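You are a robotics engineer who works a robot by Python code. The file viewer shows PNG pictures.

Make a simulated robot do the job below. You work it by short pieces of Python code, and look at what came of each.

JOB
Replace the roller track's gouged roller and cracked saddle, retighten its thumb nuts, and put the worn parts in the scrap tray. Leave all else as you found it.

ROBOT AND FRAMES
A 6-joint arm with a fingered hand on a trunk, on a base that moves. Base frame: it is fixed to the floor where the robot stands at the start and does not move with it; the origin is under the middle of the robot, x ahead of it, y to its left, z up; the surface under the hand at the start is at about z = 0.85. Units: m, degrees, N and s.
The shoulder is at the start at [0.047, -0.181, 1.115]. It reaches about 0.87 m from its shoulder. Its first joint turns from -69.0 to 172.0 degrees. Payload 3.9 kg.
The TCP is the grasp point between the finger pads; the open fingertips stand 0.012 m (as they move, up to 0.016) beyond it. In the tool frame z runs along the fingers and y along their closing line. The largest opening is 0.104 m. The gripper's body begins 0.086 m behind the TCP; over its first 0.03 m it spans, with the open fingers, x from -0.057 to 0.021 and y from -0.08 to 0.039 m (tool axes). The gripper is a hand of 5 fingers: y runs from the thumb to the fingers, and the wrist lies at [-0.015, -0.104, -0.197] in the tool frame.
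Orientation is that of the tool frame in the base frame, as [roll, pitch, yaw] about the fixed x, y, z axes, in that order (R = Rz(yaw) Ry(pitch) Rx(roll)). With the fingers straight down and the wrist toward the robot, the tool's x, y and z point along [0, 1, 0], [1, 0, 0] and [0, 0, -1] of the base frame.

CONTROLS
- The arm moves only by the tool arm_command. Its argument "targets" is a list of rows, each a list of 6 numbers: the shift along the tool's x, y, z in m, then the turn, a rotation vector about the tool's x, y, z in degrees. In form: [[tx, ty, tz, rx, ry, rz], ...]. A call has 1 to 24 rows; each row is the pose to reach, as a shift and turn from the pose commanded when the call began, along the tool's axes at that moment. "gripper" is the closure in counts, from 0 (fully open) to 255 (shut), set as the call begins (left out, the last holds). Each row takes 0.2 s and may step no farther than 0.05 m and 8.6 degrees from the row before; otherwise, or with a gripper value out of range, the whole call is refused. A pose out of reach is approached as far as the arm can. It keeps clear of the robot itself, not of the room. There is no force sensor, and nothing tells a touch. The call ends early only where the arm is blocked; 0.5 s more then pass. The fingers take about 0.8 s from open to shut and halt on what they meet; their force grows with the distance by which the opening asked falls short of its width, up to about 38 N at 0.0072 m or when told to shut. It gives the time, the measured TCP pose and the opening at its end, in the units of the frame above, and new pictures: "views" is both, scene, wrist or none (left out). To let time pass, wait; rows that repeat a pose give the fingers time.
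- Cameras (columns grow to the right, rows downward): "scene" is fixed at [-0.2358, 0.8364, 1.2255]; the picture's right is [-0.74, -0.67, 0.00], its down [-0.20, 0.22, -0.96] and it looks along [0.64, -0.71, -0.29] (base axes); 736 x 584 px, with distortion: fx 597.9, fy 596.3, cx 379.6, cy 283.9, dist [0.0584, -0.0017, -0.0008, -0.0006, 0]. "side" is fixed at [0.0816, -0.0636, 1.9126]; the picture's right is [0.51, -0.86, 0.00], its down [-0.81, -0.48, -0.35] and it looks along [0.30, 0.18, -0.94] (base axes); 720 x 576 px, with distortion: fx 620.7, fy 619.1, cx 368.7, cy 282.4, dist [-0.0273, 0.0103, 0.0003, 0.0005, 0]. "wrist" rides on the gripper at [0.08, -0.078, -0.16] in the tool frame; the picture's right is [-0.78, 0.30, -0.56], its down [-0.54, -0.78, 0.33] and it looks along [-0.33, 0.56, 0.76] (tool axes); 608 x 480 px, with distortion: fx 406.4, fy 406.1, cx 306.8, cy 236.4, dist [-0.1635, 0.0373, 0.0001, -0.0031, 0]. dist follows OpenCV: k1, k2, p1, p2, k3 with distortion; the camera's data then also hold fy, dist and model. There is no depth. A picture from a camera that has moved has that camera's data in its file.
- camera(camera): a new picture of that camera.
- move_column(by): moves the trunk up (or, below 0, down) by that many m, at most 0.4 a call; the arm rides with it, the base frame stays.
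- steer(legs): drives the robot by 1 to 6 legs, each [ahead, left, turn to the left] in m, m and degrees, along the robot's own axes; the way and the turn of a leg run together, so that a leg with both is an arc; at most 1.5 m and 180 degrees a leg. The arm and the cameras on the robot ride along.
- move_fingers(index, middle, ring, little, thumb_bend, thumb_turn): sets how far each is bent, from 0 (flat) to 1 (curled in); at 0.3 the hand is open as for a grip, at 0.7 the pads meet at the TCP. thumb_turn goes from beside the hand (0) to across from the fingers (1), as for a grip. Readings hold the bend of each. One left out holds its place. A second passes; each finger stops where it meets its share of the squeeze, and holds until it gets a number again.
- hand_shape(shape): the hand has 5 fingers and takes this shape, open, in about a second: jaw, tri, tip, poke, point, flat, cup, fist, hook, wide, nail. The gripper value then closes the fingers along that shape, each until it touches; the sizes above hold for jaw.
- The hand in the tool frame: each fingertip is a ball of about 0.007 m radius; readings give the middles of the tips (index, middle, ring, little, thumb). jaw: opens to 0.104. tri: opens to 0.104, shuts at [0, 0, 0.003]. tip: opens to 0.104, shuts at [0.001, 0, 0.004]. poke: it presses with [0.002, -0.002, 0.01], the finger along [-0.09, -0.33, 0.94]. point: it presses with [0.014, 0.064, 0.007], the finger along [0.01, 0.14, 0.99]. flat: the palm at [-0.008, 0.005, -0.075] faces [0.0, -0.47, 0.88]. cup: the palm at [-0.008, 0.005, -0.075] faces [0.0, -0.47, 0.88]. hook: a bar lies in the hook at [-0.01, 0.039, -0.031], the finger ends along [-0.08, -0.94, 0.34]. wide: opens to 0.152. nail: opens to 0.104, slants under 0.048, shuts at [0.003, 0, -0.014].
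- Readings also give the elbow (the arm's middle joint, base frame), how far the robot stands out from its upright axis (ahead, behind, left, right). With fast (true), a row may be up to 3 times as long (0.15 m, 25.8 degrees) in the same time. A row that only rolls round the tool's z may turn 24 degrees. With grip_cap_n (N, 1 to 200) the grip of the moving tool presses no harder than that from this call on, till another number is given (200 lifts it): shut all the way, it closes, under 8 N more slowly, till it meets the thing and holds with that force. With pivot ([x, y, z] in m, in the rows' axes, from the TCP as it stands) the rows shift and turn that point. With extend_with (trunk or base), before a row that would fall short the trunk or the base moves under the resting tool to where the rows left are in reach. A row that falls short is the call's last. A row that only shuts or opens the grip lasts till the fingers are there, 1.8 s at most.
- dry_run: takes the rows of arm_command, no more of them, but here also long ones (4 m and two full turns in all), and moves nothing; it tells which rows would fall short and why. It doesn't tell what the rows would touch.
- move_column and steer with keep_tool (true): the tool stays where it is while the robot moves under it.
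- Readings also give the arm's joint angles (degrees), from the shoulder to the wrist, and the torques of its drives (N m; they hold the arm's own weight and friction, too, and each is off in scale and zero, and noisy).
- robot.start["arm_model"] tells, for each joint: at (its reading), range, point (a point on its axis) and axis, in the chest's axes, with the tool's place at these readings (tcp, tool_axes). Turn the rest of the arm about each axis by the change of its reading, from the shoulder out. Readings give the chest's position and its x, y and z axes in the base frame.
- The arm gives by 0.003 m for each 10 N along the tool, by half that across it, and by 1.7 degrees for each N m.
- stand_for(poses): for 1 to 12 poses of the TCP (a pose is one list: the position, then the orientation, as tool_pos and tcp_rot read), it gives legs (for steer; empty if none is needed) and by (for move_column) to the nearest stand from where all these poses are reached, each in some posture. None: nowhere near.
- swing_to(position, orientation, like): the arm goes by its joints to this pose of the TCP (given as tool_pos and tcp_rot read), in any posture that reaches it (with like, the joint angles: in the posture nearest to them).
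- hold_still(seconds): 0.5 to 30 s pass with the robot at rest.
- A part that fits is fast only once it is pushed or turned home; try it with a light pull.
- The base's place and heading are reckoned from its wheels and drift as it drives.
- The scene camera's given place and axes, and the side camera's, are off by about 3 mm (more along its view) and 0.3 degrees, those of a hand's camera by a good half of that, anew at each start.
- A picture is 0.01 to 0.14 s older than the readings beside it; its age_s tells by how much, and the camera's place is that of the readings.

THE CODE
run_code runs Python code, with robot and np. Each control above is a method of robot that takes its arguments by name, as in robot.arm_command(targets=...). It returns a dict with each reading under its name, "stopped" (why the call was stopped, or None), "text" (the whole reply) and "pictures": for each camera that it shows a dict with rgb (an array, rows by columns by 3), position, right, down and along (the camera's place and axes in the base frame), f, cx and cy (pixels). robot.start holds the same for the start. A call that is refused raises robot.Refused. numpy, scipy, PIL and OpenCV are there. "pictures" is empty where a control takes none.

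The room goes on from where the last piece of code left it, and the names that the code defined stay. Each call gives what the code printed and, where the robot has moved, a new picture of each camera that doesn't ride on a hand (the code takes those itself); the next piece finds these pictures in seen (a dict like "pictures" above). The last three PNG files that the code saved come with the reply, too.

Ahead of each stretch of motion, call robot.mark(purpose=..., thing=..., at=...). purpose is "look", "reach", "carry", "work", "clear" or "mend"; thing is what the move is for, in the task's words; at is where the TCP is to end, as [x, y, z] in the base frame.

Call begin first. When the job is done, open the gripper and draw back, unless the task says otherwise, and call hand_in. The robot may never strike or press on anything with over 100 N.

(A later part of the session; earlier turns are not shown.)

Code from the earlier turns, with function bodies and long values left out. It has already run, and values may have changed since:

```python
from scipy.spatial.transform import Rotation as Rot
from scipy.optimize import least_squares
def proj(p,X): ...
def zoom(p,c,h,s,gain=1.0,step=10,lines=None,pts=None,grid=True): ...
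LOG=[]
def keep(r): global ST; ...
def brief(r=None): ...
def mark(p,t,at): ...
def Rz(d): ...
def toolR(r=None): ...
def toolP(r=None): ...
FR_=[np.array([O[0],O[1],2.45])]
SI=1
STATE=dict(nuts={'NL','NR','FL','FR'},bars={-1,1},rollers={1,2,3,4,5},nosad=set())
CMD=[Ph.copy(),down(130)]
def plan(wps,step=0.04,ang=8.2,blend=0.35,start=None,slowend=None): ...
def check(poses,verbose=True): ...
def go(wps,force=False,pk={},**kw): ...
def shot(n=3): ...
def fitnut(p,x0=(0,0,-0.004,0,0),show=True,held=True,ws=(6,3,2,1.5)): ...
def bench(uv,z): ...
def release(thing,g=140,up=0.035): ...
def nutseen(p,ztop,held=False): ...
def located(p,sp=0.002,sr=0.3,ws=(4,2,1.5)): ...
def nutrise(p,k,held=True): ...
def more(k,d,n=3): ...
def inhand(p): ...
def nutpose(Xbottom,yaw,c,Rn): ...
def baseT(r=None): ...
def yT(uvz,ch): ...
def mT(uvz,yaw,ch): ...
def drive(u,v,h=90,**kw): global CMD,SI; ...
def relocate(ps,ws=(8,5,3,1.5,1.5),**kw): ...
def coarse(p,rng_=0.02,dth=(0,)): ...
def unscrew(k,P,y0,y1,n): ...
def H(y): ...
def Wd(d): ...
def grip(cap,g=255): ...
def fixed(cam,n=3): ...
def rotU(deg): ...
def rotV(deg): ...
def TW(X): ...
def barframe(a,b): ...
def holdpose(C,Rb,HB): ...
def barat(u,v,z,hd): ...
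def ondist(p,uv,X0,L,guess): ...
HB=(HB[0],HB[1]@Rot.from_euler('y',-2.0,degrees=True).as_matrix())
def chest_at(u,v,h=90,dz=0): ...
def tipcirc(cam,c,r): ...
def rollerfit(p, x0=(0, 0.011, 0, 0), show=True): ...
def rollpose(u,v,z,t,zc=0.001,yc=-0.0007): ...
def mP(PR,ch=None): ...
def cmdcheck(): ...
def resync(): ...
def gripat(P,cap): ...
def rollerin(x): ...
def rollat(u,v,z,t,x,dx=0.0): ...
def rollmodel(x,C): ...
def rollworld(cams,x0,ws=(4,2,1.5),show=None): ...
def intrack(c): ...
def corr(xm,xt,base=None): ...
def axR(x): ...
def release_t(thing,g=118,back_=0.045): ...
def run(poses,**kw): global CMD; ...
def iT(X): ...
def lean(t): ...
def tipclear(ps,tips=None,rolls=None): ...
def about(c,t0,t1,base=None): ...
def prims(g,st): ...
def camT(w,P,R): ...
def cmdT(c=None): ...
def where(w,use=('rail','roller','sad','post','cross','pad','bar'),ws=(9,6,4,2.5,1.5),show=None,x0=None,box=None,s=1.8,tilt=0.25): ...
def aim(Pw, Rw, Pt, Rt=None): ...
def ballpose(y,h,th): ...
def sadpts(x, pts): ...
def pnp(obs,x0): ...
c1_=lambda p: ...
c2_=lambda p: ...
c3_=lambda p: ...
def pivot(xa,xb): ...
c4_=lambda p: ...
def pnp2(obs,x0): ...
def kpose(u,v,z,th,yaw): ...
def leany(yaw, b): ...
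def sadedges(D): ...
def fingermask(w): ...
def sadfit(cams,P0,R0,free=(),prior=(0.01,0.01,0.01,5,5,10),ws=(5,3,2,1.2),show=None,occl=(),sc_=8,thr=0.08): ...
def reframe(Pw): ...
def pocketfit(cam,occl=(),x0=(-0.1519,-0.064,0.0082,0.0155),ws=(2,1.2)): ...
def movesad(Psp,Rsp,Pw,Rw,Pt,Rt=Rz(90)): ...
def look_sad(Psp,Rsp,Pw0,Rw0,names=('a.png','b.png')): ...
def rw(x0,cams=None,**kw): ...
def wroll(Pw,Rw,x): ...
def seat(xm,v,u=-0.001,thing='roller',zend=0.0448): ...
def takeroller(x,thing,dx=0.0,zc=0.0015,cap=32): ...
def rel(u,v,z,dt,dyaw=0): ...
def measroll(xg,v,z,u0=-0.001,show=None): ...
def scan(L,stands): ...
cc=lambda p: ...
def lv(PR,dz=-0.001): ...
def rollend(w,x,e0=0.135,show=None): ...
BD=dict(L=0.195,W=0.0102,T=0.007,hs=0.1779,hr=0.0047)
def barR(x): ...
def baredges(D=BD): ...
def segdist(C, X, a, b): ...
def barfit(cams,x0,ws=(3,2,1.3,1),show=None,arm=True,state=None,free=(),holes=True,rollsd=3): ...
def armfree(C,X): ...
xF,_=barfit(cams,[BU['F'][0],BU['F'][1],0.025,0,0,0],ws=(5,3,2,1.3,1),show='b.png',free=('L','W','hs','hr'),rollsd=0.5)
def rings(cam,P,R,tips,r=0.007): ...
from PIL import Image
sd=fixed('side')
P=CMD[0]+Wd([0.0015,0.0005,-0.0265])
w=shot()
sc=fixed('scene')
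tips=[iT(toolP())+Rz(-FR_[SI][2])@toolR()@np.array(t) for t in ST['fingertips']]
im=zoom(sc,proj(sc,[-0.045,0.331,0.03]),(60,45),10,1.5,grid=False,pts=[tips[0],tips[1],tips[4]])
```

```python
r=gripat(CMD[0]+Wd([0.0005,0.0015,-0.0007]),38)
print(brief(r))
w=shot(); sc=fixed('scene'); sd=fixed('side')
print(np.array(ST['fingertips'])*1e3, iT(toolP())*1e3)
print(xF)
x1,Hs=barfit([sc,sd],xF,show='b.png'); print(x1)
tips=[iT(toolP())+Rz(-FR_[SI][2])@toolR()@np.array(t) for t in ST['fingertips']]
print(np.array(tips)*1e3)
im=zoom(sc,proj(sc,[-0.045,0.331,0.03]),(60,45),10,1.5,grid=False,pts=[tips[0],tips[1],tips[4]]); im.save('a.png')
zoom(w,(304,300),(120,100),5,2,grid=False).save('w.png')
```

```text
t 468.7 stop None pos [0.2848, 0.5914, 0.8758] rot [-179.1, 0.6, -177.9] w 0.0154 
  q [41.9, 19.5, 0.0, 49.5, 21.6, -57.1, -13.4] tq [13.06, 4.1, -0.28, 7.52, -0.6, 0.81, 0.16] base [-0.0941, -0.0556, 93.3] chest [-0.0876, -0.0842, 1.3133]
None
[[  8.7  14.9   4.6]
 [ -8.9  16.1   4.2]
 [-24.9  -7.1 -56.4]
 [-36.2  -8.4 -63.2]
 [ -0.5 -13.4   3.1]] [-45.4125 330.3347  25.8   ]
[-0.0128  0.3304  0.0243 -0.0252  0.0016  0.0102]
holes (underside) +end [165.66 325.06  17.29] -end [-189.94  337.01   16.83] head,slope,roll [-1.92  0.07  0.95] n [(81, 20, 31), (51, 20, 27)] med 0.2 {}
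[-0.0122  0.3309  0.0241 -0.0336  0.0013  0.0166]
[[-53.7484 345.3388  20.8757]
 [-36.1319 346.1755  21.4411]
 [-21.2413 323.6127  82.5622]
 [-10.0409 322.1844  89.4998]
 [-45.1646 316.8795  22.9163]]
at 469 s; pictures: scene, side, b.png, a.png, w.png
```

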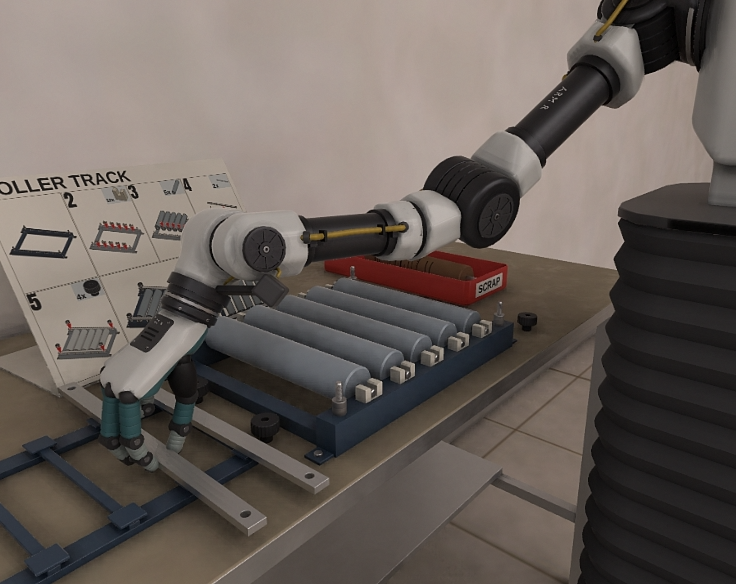

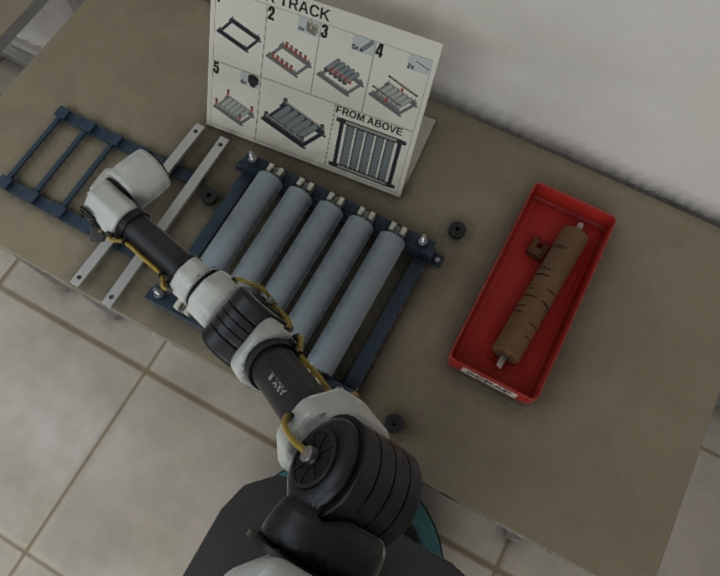

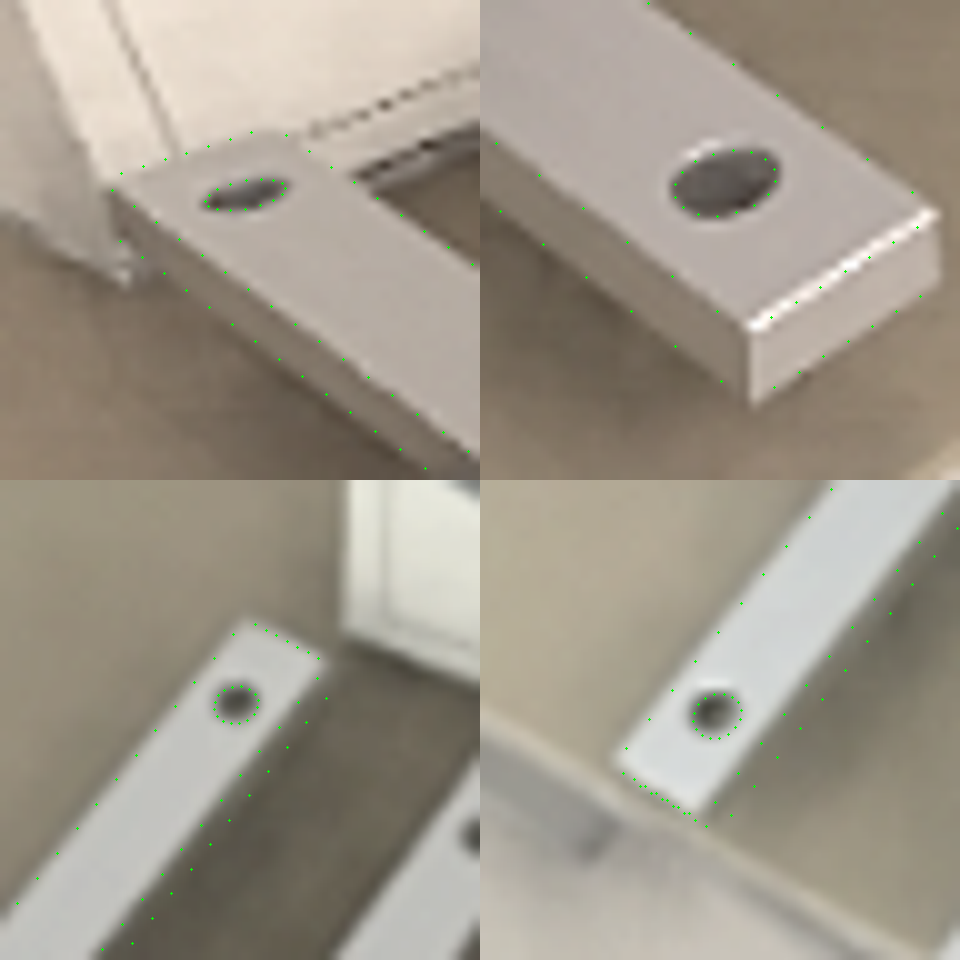

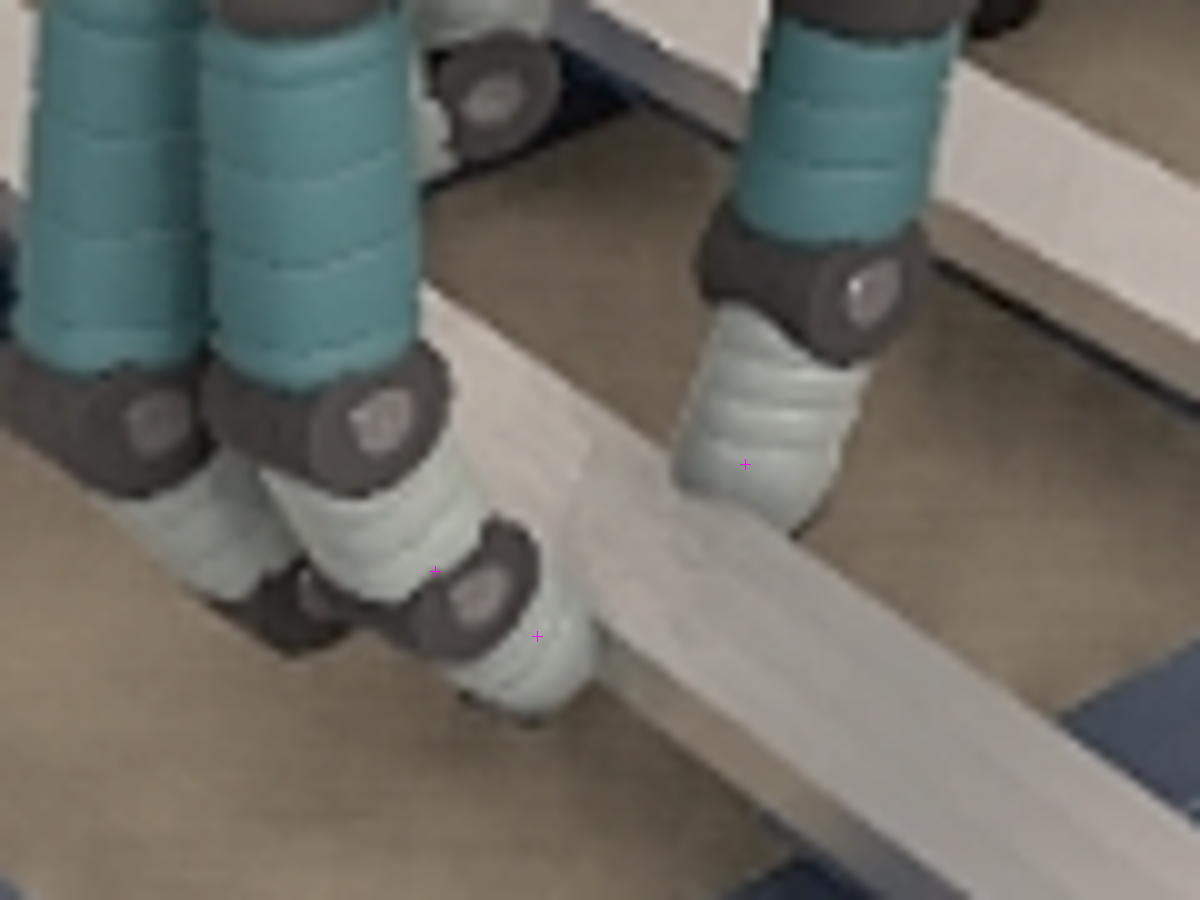

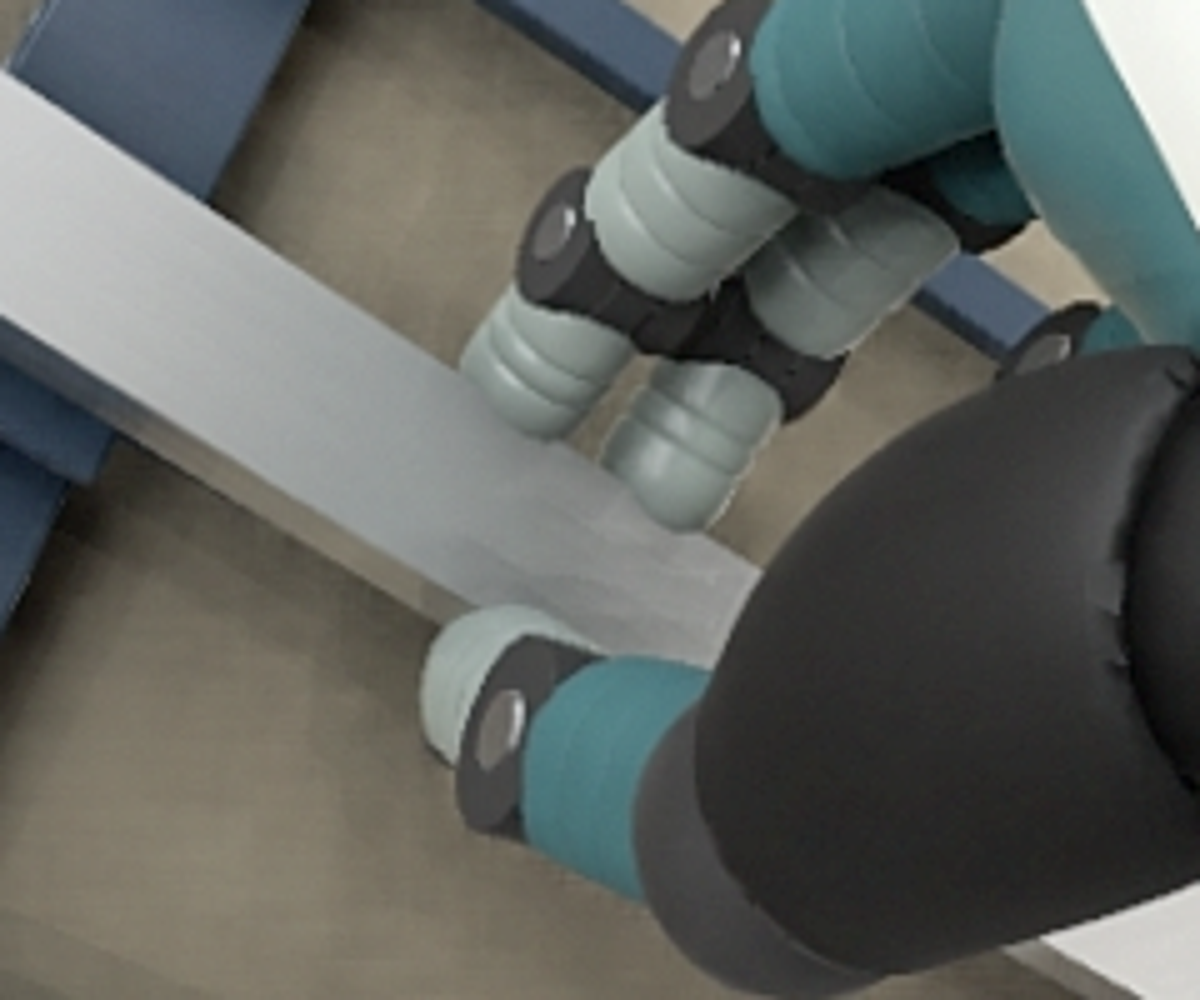

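```python
x_grip=x1.copy(); Pg=iT(toolP()); Rg=Rz(-FR_[SI][2])@toolR()
def barinhand(x):
    P=iT(toolP()); R=Rz(-FR_[SI][2])@toolR()
    return R.T@(x[:3]-P), R.T@barR(x)
def barfrom(P,R,hb):
    C=P+R@hb[0]; Rb=R@hb[1]
    hd=np.arctan2(Rb[1,0],Rb[0,0]); sl=np.arcsin(Rb[2,0]); x=np.r_[C,hd,sl,0]
    # choose slope/roll signs by matching barR
    f=lambda y:(barR(np.r_[C,y])-Rb).ravel()
    s=least_squares(f,[hd,0,0]); return np.r_[C,s.x]
hb0=barinhand(x1); print(hb0)
mark('carry','far retaining bar',TW([0.152,0.032,0.064]))
STATE['parked']={p for p in STATE['parked'] if p[1]<0.3}
P1=CMD[0]+Wd([-0.003,0,0.02]); P2=CMD[0]+Wd([-0.005,-0.02,0.095])
r=go([(P1,CMD[1],0.012),(P2,CMD[1],0.025)])
sc=fixed('scene'); sd=fixed('side'); w=shot(); brief(r)
x0=barfrom(iT(toolP()),Rz(-FR_[SI][2])@toolR(),hb0); print(x0)
best=None
for sl in (-2,-4,-6):
    Rb=barR(x0); Pt=iT(toolP()); dR=Rot.from_rotvec(Rb[:,1]*np.radians(-sl)).as_matrix()
    xx=barfrom(Pt,dR@Rz(-FR_[SI][2])@toolR(),hb0)
    x2,Hs=barfit([sc,sd],xx,ws=(6,4,3,2,1.3,1),show='b%d.png'%-sl)
```

```text
(array([-0.0332,  0.0013,  0.0021]), array([[-0.9999, -0.0127, -0.009 ],
       [-0.0124,  0.9994, -0.0323],
       [ 0.0094, -0.0322, -0.9994]]))
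rows 7 min margin 40.7 at 6 max dq 6.0 lowest elbow [-0.1478 -0.0732  1.0927]
t 470.7 stop None pos [0.2804, 0.5731, 0.9702] rot [-179.1, 0.5, -177.9] w 0.0105 
  q [38.3, 22.9, 0.0, 72.2, 22.4, -75.3, -6.1] tq [13.43, 4.75, -0.55, 7.17, -0.65, 0.82, 0.17] base [-0.0941, -0.0556, 93.3] chest [-0.0874, -0.0841, 1.3133]
[-0.0176  0.3129  0.1184 -0.0336 -0.0005  0.0166]
holes (underside) +end [158.65 304.82  98.23] -end [-196.1   319.79  121.13] head,slope,roll [-2.42 -3.69  0.4 ] n [(79, 20, 27), (73, 21, 26)] med 0.17 {}
holes (underside) +end [158.65 304.82  98.23] -end [-196.1   319.79  121.13] head,slope,roll [-2.42 -3.69  0.4 ] n [(79, 20, 27), (73, 21, 26)] med 0.17 {}
holes (underside) +end [158.94 306.12  96.28] -end [-195.72  319.54  121.4 ] head,slope,roll [-2.17 -4.05 -1.06] n [(56, 9, 21), (72, 21, 27)] med 0.15 {}
at 471 s; pictures: scene, side, b2.png, b4.png, b6.png
```

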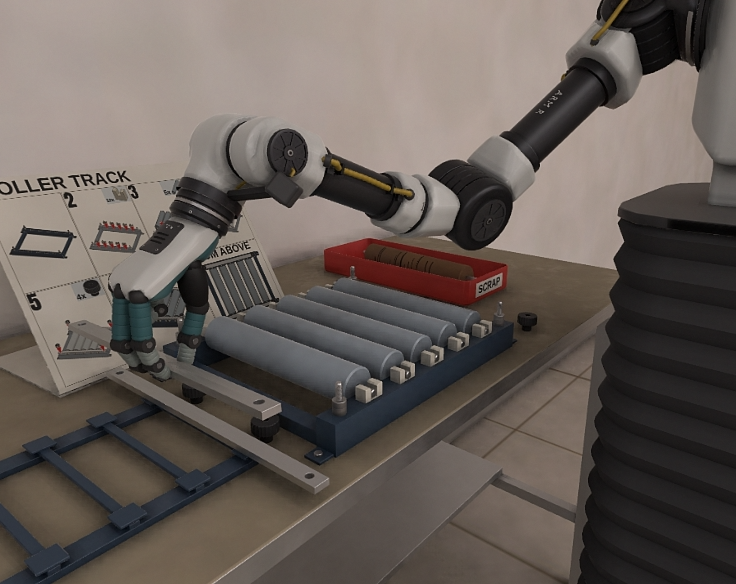

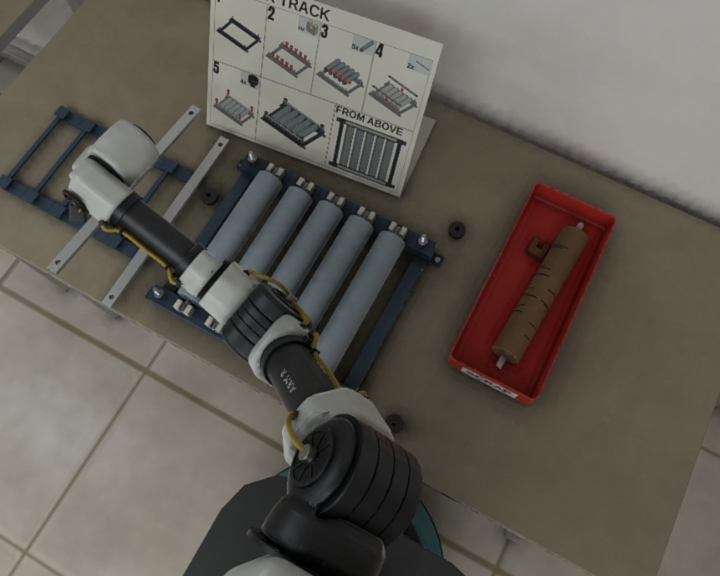

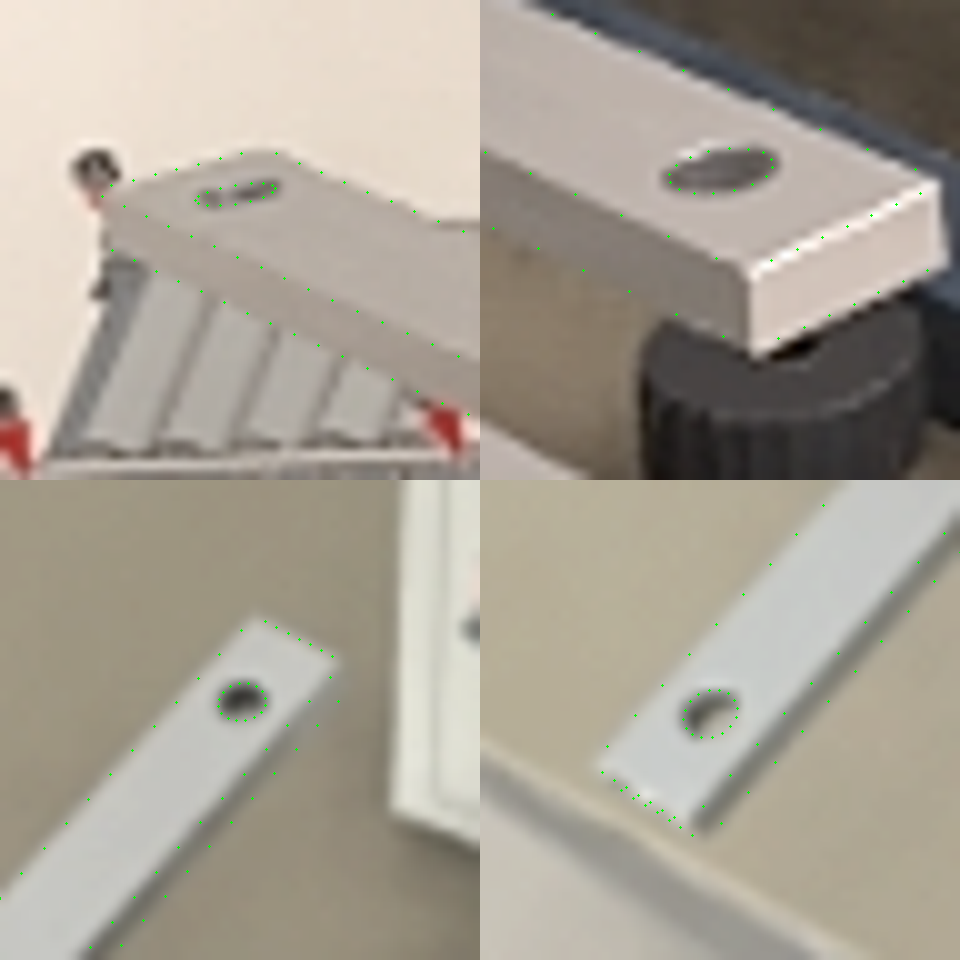

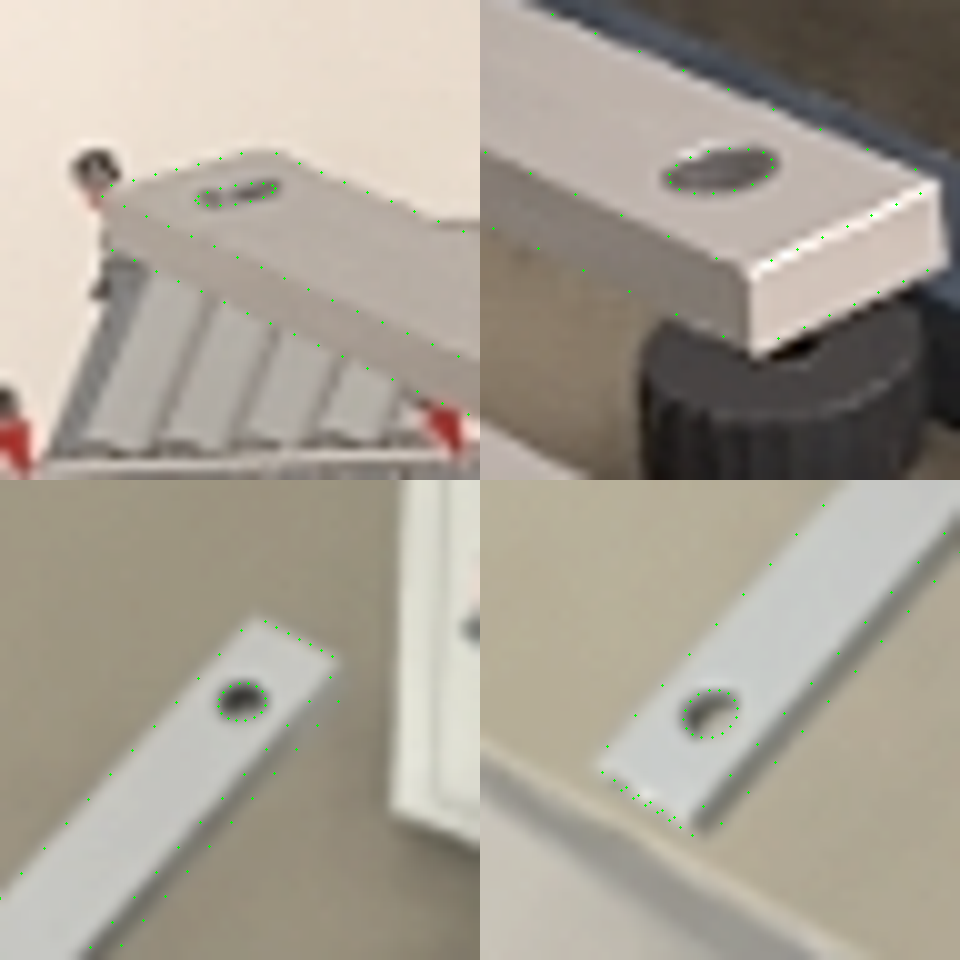

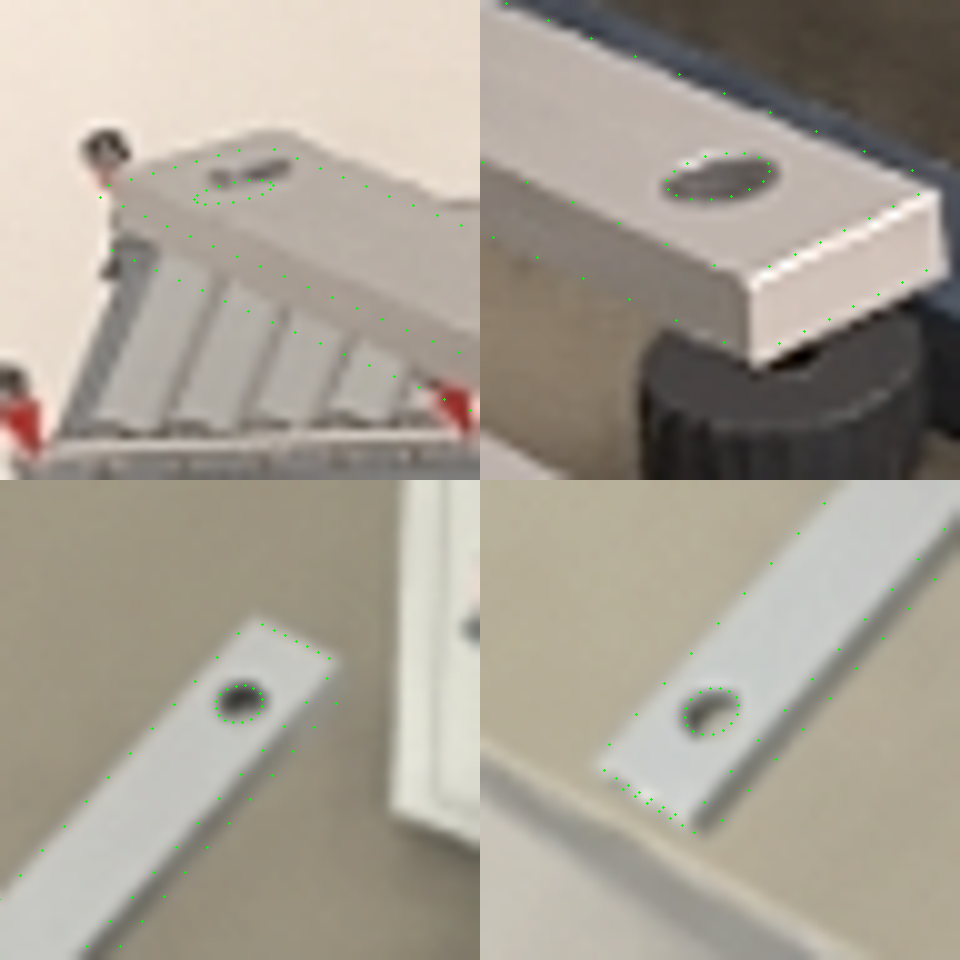

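```python
x2,Hs=barfit([sc,sd],np.r_[x0[:2],x0[2]-0.002,np.radians([-2.4,-3.7,0.4])])
print(np.array(ST['fingertips'])*1e3, iT(toolP())*1e3)
tips=np.array([iT(toolP())+Rz(-FR_[SI][2])@toolR()@np.array(t) for t in ST['fingertips']])
print('tips in bar frame',((tips-x2[:3])@barR(x2)*1e3).round(1))
im=zoom(sc,proj(sc,iT(toolP())),(60,45),10,1.5,grid=False,pts=[tips[0],tips[1],tips[4]]); im.save('a.png')
zoom(w,(304,300),(120,100),5,2,grid=False).save('w.png')
print([ (round(l['time'],1) if 'time' in l else None) for l in LOG[-3:]], LOG[-1].keys())
```

```text
holes (underside) +end [158.65 304.82  98.23] -end [-196.1   319.79  121.13] head,slope,roll [-2.42 -3.69  0.38] n [(79, 20, 27), (73, 21, 26)] med 0.17 {}
[[ 10.8  14.    4.3]
 [ -7.5  14.    3.9]
 [-24.6  -4.8 -65.9]
 [-37.2  -6.1 -71. ]
 [  1.5 -13.5   3.5]] [-50.8594 312.3185 120.2   ]
tips in bar frame [[-43.4  12.4  -4. ]
 [-25.2  12.8  -2.2]
 [-12.9  -4.1  69.1]
 [ -0.7  -5.   75.1]
 [-33.7 -14.9  -1.8]]
[None, None, None] dict_keys(['stopped', 'clock', 'tool_pos', 'tcp_rot', 'grip_width', 'shape', 'bend', 'fingertips', 'joint angles', 'joint torques', 'elbow', "joints allow a turn about the tool's z of", 'trunk travel left (down, up)', 'robot x, y, heading', 'stands out', 'chest position', 'chest axes'])
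at 471 s; pictures: a.png, w.png
```

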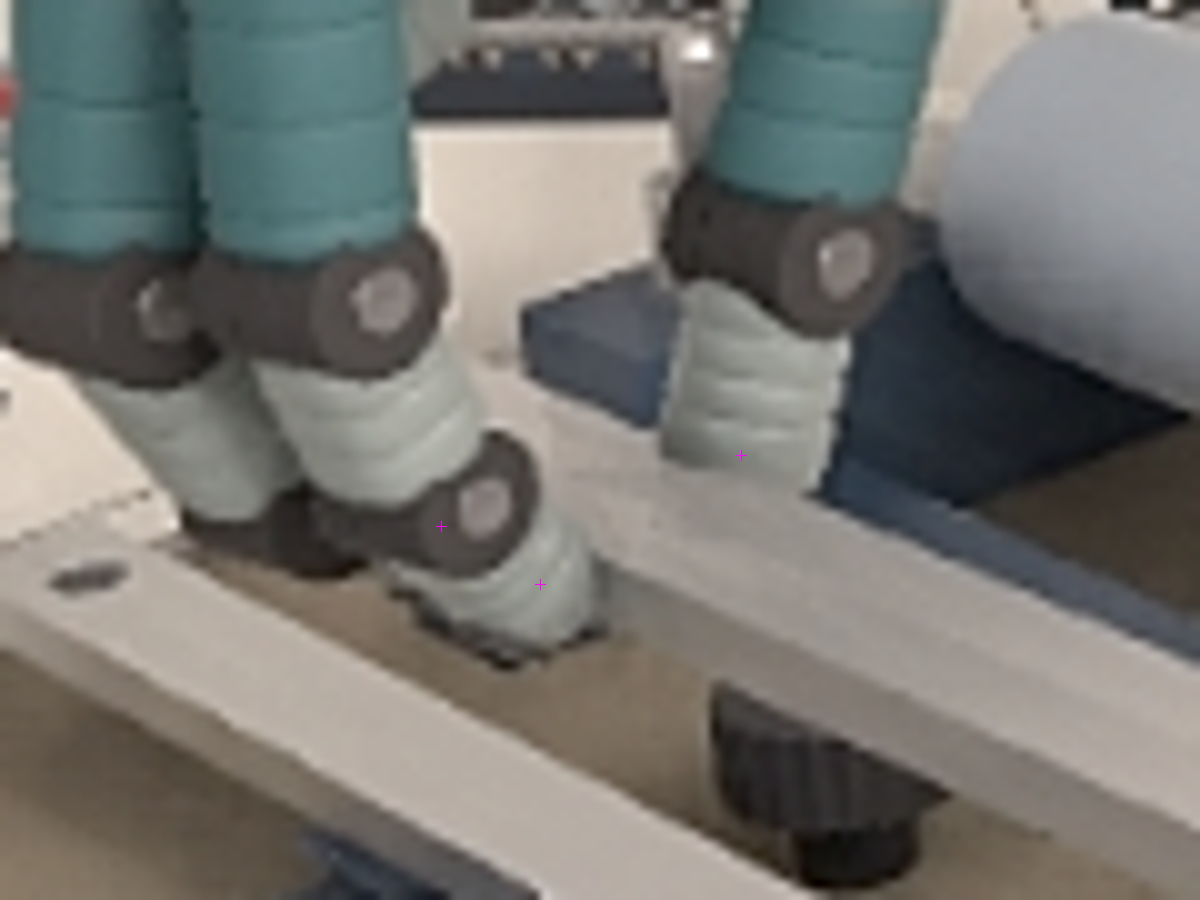

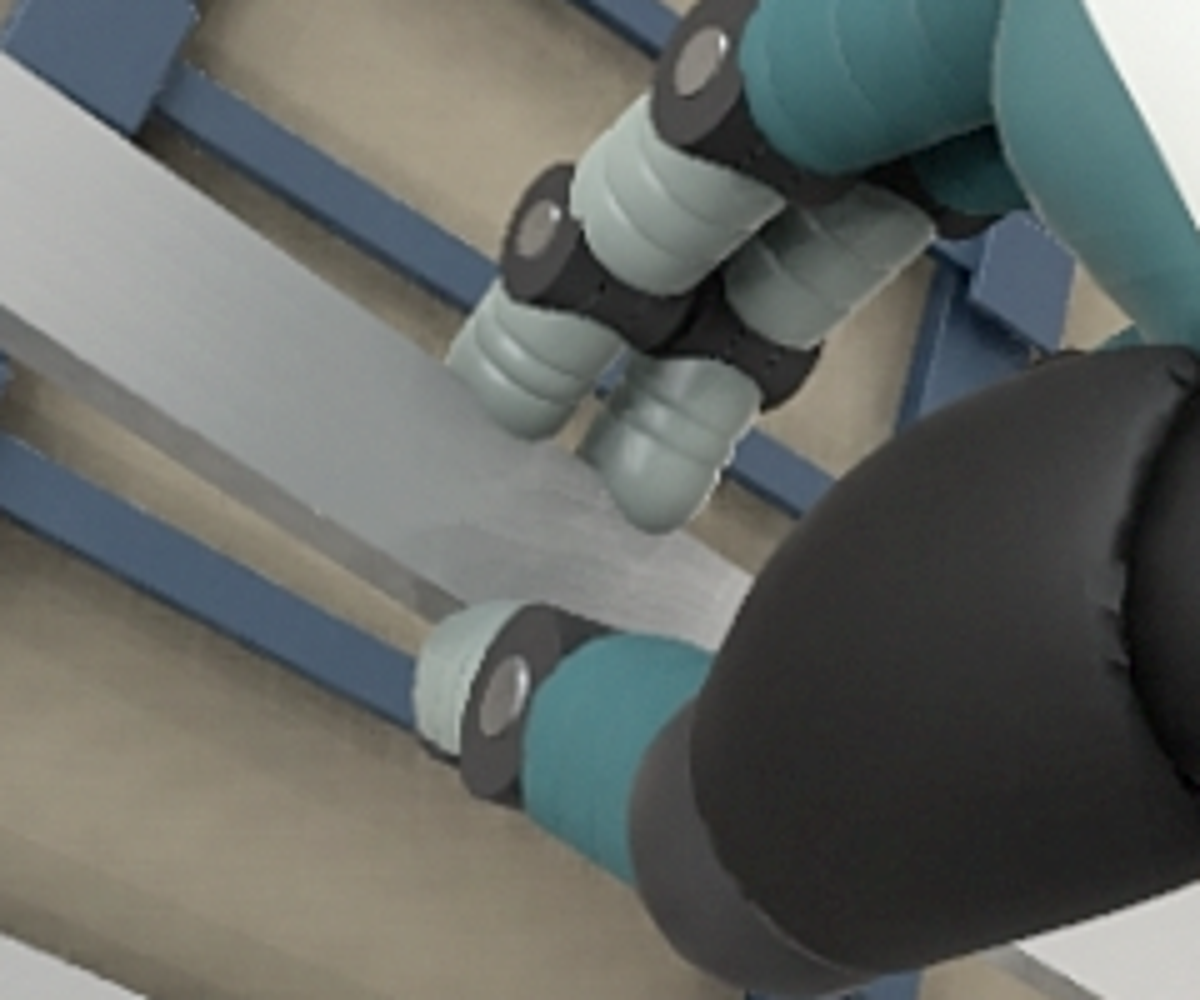

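```python
def barx(hole,head,slope,end=1,roll=0):
    x=np.r_[0,0,0,np.radians([head,slope,roll])]; x[:3]=np.asarray(hole)-barR(x)@[end*BD['hs'],0,-BD['T']]; return x
def barcmd(xm,xt,off=(0,0,0)):
    # command that takes the held bar from measured pose xm to xt
    Pc,Rc=cmdT(); dR=barR(xt)@barR(xm).T; Pm=iT(toolP())
    Pn=xt[:3]+dR@(Pm-xm[:3]); 
    return TW(Pc+(Pn-Pm)+np.asarray(off)),Rz(FR_[SI][2])@dR@Rc
hb=barinhand(x2)
xt=barx([0.1519,-0.178,0.088],-90,-2.0)
print('cmd-read',(cmdT()[0]-iT(toolP()))*1e3)
Pf,Rf=barcmd(x2,xt,off=(0,0,-0.001))
print(iT(Pf),Rot.from_matrix(Rz(-FR_[SI][2])@Rf).as_euler('xyz',degrees=True))
Rm=CMD[1]@Rot.from_rotvec(Rot.from_matrix(CMD[1].T@Rf).as_rotvec()*0.5).as_matrix()
ps=plan([(TW([0.025,0.19,0.127]),Rm),(Pf,Rf)],step=0.03,ang=6)
check(ps)
for p,R in ps:
    Pt,Rt=cmdT((p,R)); x=barfrom(Pt,Rt,hb); e=[x[:3]+barR(x)@[k*0.195,0,-0.007] for k in (1,-1)]
    print((Pt*1e3).round(),(e[0]*1e3).round(),(e[1]*1e3).round())
```

```text
cmd-read [3.0702 0.8945 4.8956]
[0.1537 0.0331 0.1077] [-179.6093    1.6874   90.4985]
rows 16 min margin 23.5 at 12 max dq 10.0 lowest elbow [-0.1021 -0.1631  1.0593]
[-44. 307. 125.] [181. 288. 100.] [-206.  323.  129.]
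[-35. 291. 125.] [188. 250. 101.] [-194.  323.  129.]
[-25. 274. 126.] [192. 210. 101.] [-180.  323.  129.]
[-15. 258. 126.] [194. 171. 102.] [-164.  322.  129.]
[ -5. 241. 126.] [194. 132. 103.] [-146.  320.  129.]
[  5. 224. 126.] [192.  95. 103.] [-127.  318.  129.]
[ 15. 207. 127.] [187.  59. 104.] [-107.  314.  128.]
[ 26. 189. 126.] [182.  24. 104.] [-84. 309. 128.]
[ 43. 169. 124.] [181. -12. 103.] [-54. 299. 125.]
[ 60. 147. 122.] [179. -47. 101.] [-22. 287. 122.]
[ 78. 126. 119.] [175. -79.  99.] [ 10. 273. 119.]
[ 96. 104. 116.] [ 171. -110.   96.] [ 44. 258. 116.]
[113.  83. 114.] [ 166. -138.   94.] [ 78. 241. 113.]
[131.  61. 111.] [ 160. -164.   92.] [112. 222. 110.]
[147.  41. 109.] [ 155. -186.   90.] [144. 203. 107.]
[154.  33. 108.] [ 152. -194.   89.] [157. 196. 106.]
at 471 s; pictures: none, as the robot has not moved
```

```python
Pf=Pf+Wd([-0.001,0,0])
ps=plan([(TW([0.025,0.19,0.127]),Rm),(Pf,Rf)],step=0.03,ang=6)
r=run(ps); brief(r)
def barlook(hb,show='b.png',ws=(4,3,2,1.3,1),n=5):
    global sc,sd,w
    sc=fixed('scene',n); sd=fixed('side',n); w=shot()
    x0=barfrom(iT(toolP()),Rz(-FR_[SI][2])@toolR(),hb)
    x,Hs=barfit([sc,sd],x0,ws=ws,show=show)
    return x,Hs
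x3,Hs=barlook(hb)
Pw,Rw=where(w,use=('rail','roller','sad','post','cross','pad'),show='w.png')
print(hb,barinhand(x3))
```

```text
t 475.2 stop None pos [0.5014, 0.308, 0.9596] rot [-179.9, 2.4, 94.5] w 0.0001 
  q [-14.5, 68.8, 0.0, 101.9, 30.3, -89.8, 102.7] tq [4.74, 10.7, -0.5, 2.51, -1.05, -0.06, 0.21] base [-0.0941, -0.0556, 93.3] chest [-0.0864, -0.0864, 1.3128]
holes (underside) +end [ 156.67 -173.45   91.18] -end [155.17 181.82 110.59] head,slope,roll [-89.76  -3.13   5.91] n [(39, 3, 18), (0, 0, 0)] med 0.24 {}
tool in track mm [154.3  36.5 109.7] minus command [1.6 3.4 2. ] rot-cmd [-0.87 -0.38  0.8 ] minus reading [-0.2  1.6  0.1] n 156 med 0.34
(array([-0.0325,  0.0007,  0.0038]), array([[-0.9971, -0.0217, -0.0729],
       [-0.02  ,  0.9995, -0.0236],
       [ 0.0734, -0.0221, -0.9971]])) (array([-0.031 ,  0.    ,  0.0031]), array([[-0.9952, -0.0265, -0.0941],
       [-0.0165,  0.9943, -0.1057],
       [ 0.0963, -0.1036, -0.9899]]))
at 475 s; pictures: scene, side, b.png, w.png
```

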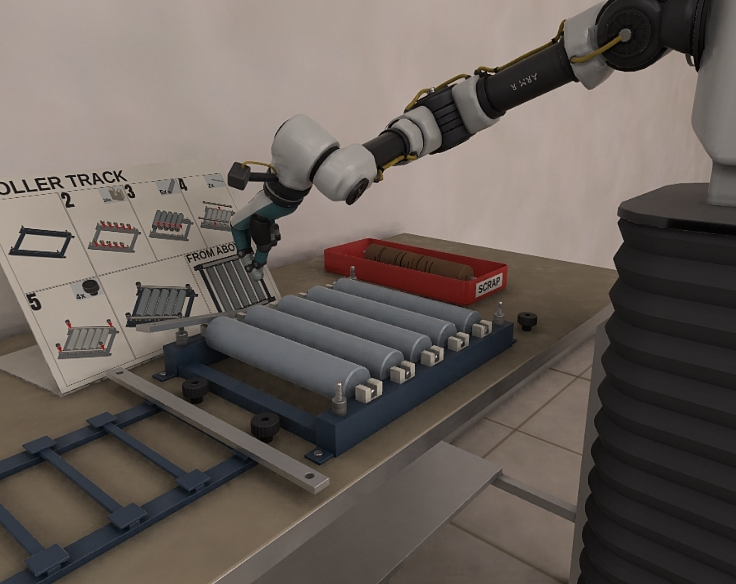

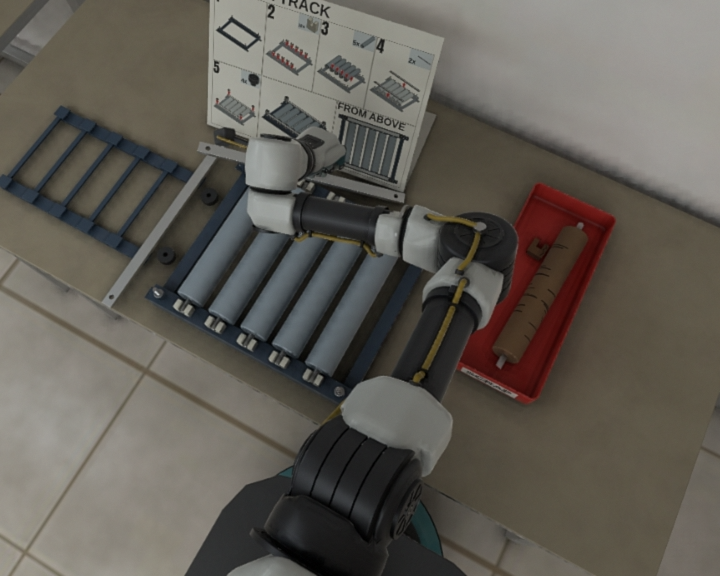

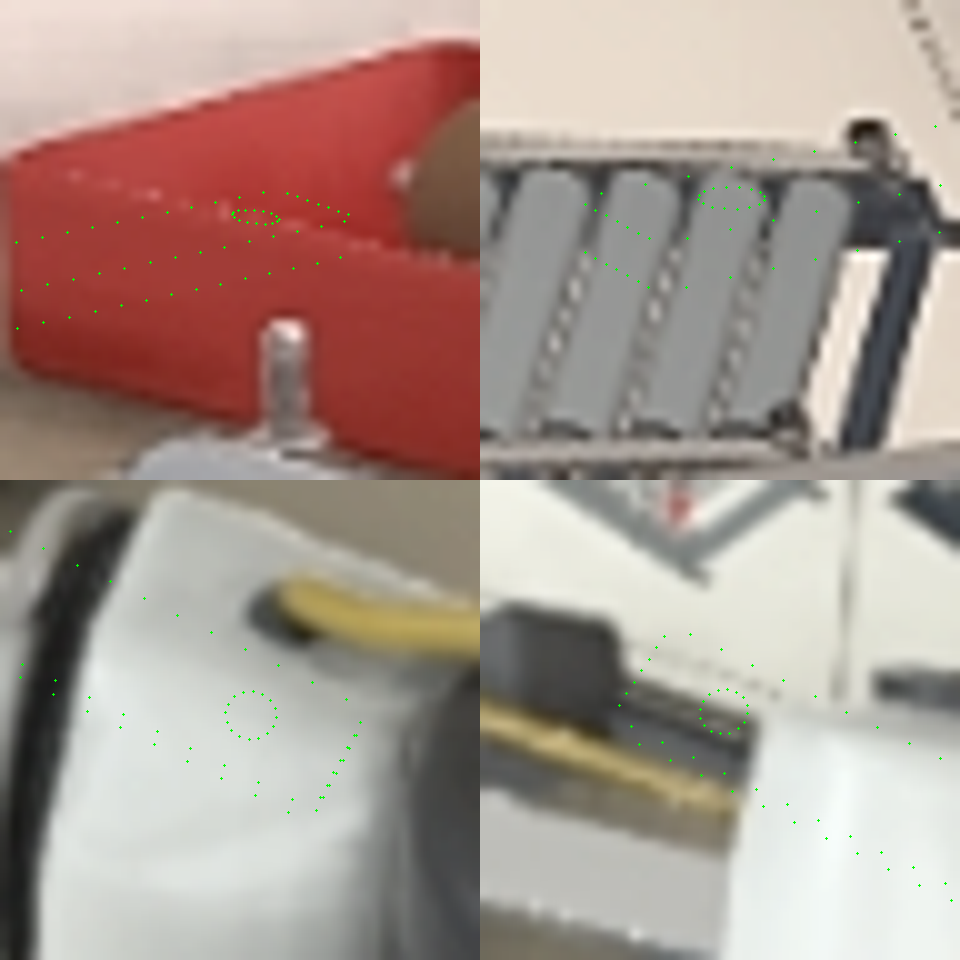

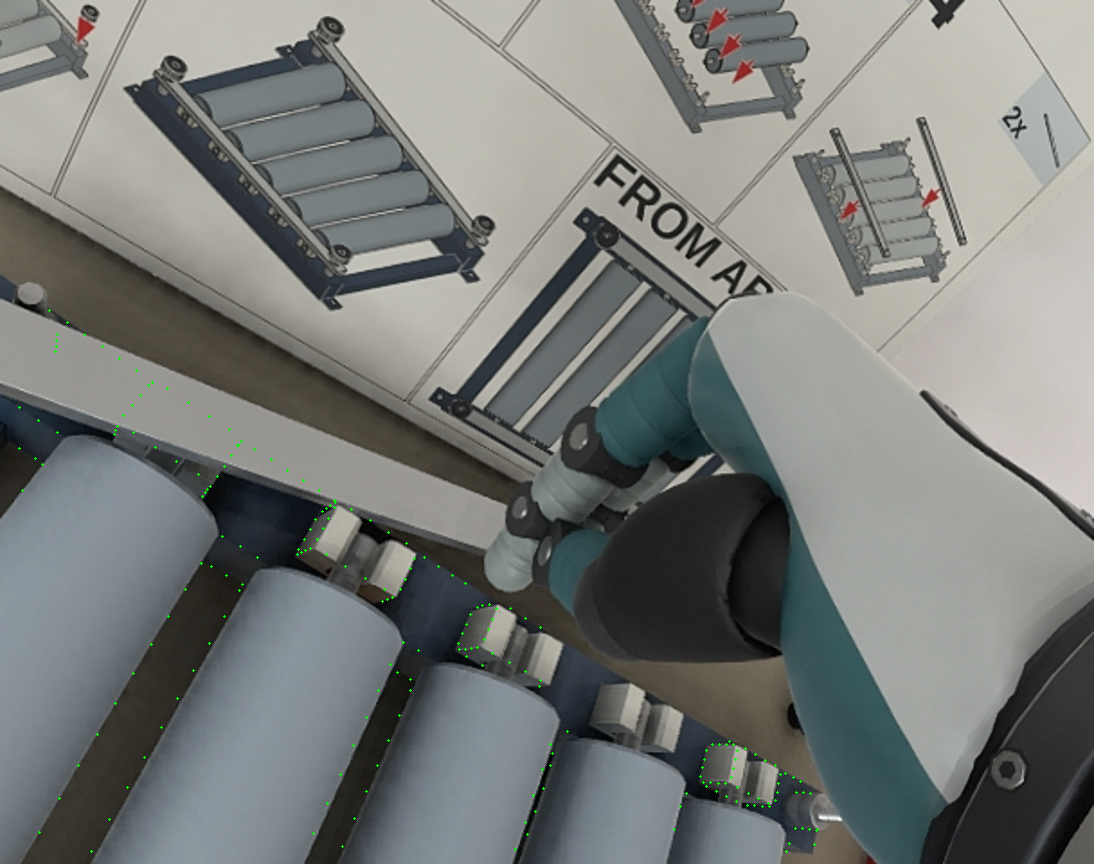

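```python
zoom(sc,(200,330),(110,75),6,1.6,grid=False).save('a.png')
zoom(sd,(310,170),(130,80),5,1.5,grid=False).save('b.png')
zoom(w,(304,240),(304,240),2,2,grid=False).save('w.png')
print(np.array(ST['fingertips'])*1e3)
```

```text
[[  7.3  -5.1  -0.8]
 [ -9.2   7.8   5.6]
 [-24.7  -6.1 -65. ]
 [-36.8  -6.3 -70.1]
 [ -2.4   7.1  -1.1]]
at 475 s; pictures: a.png, b.png, w.png
```

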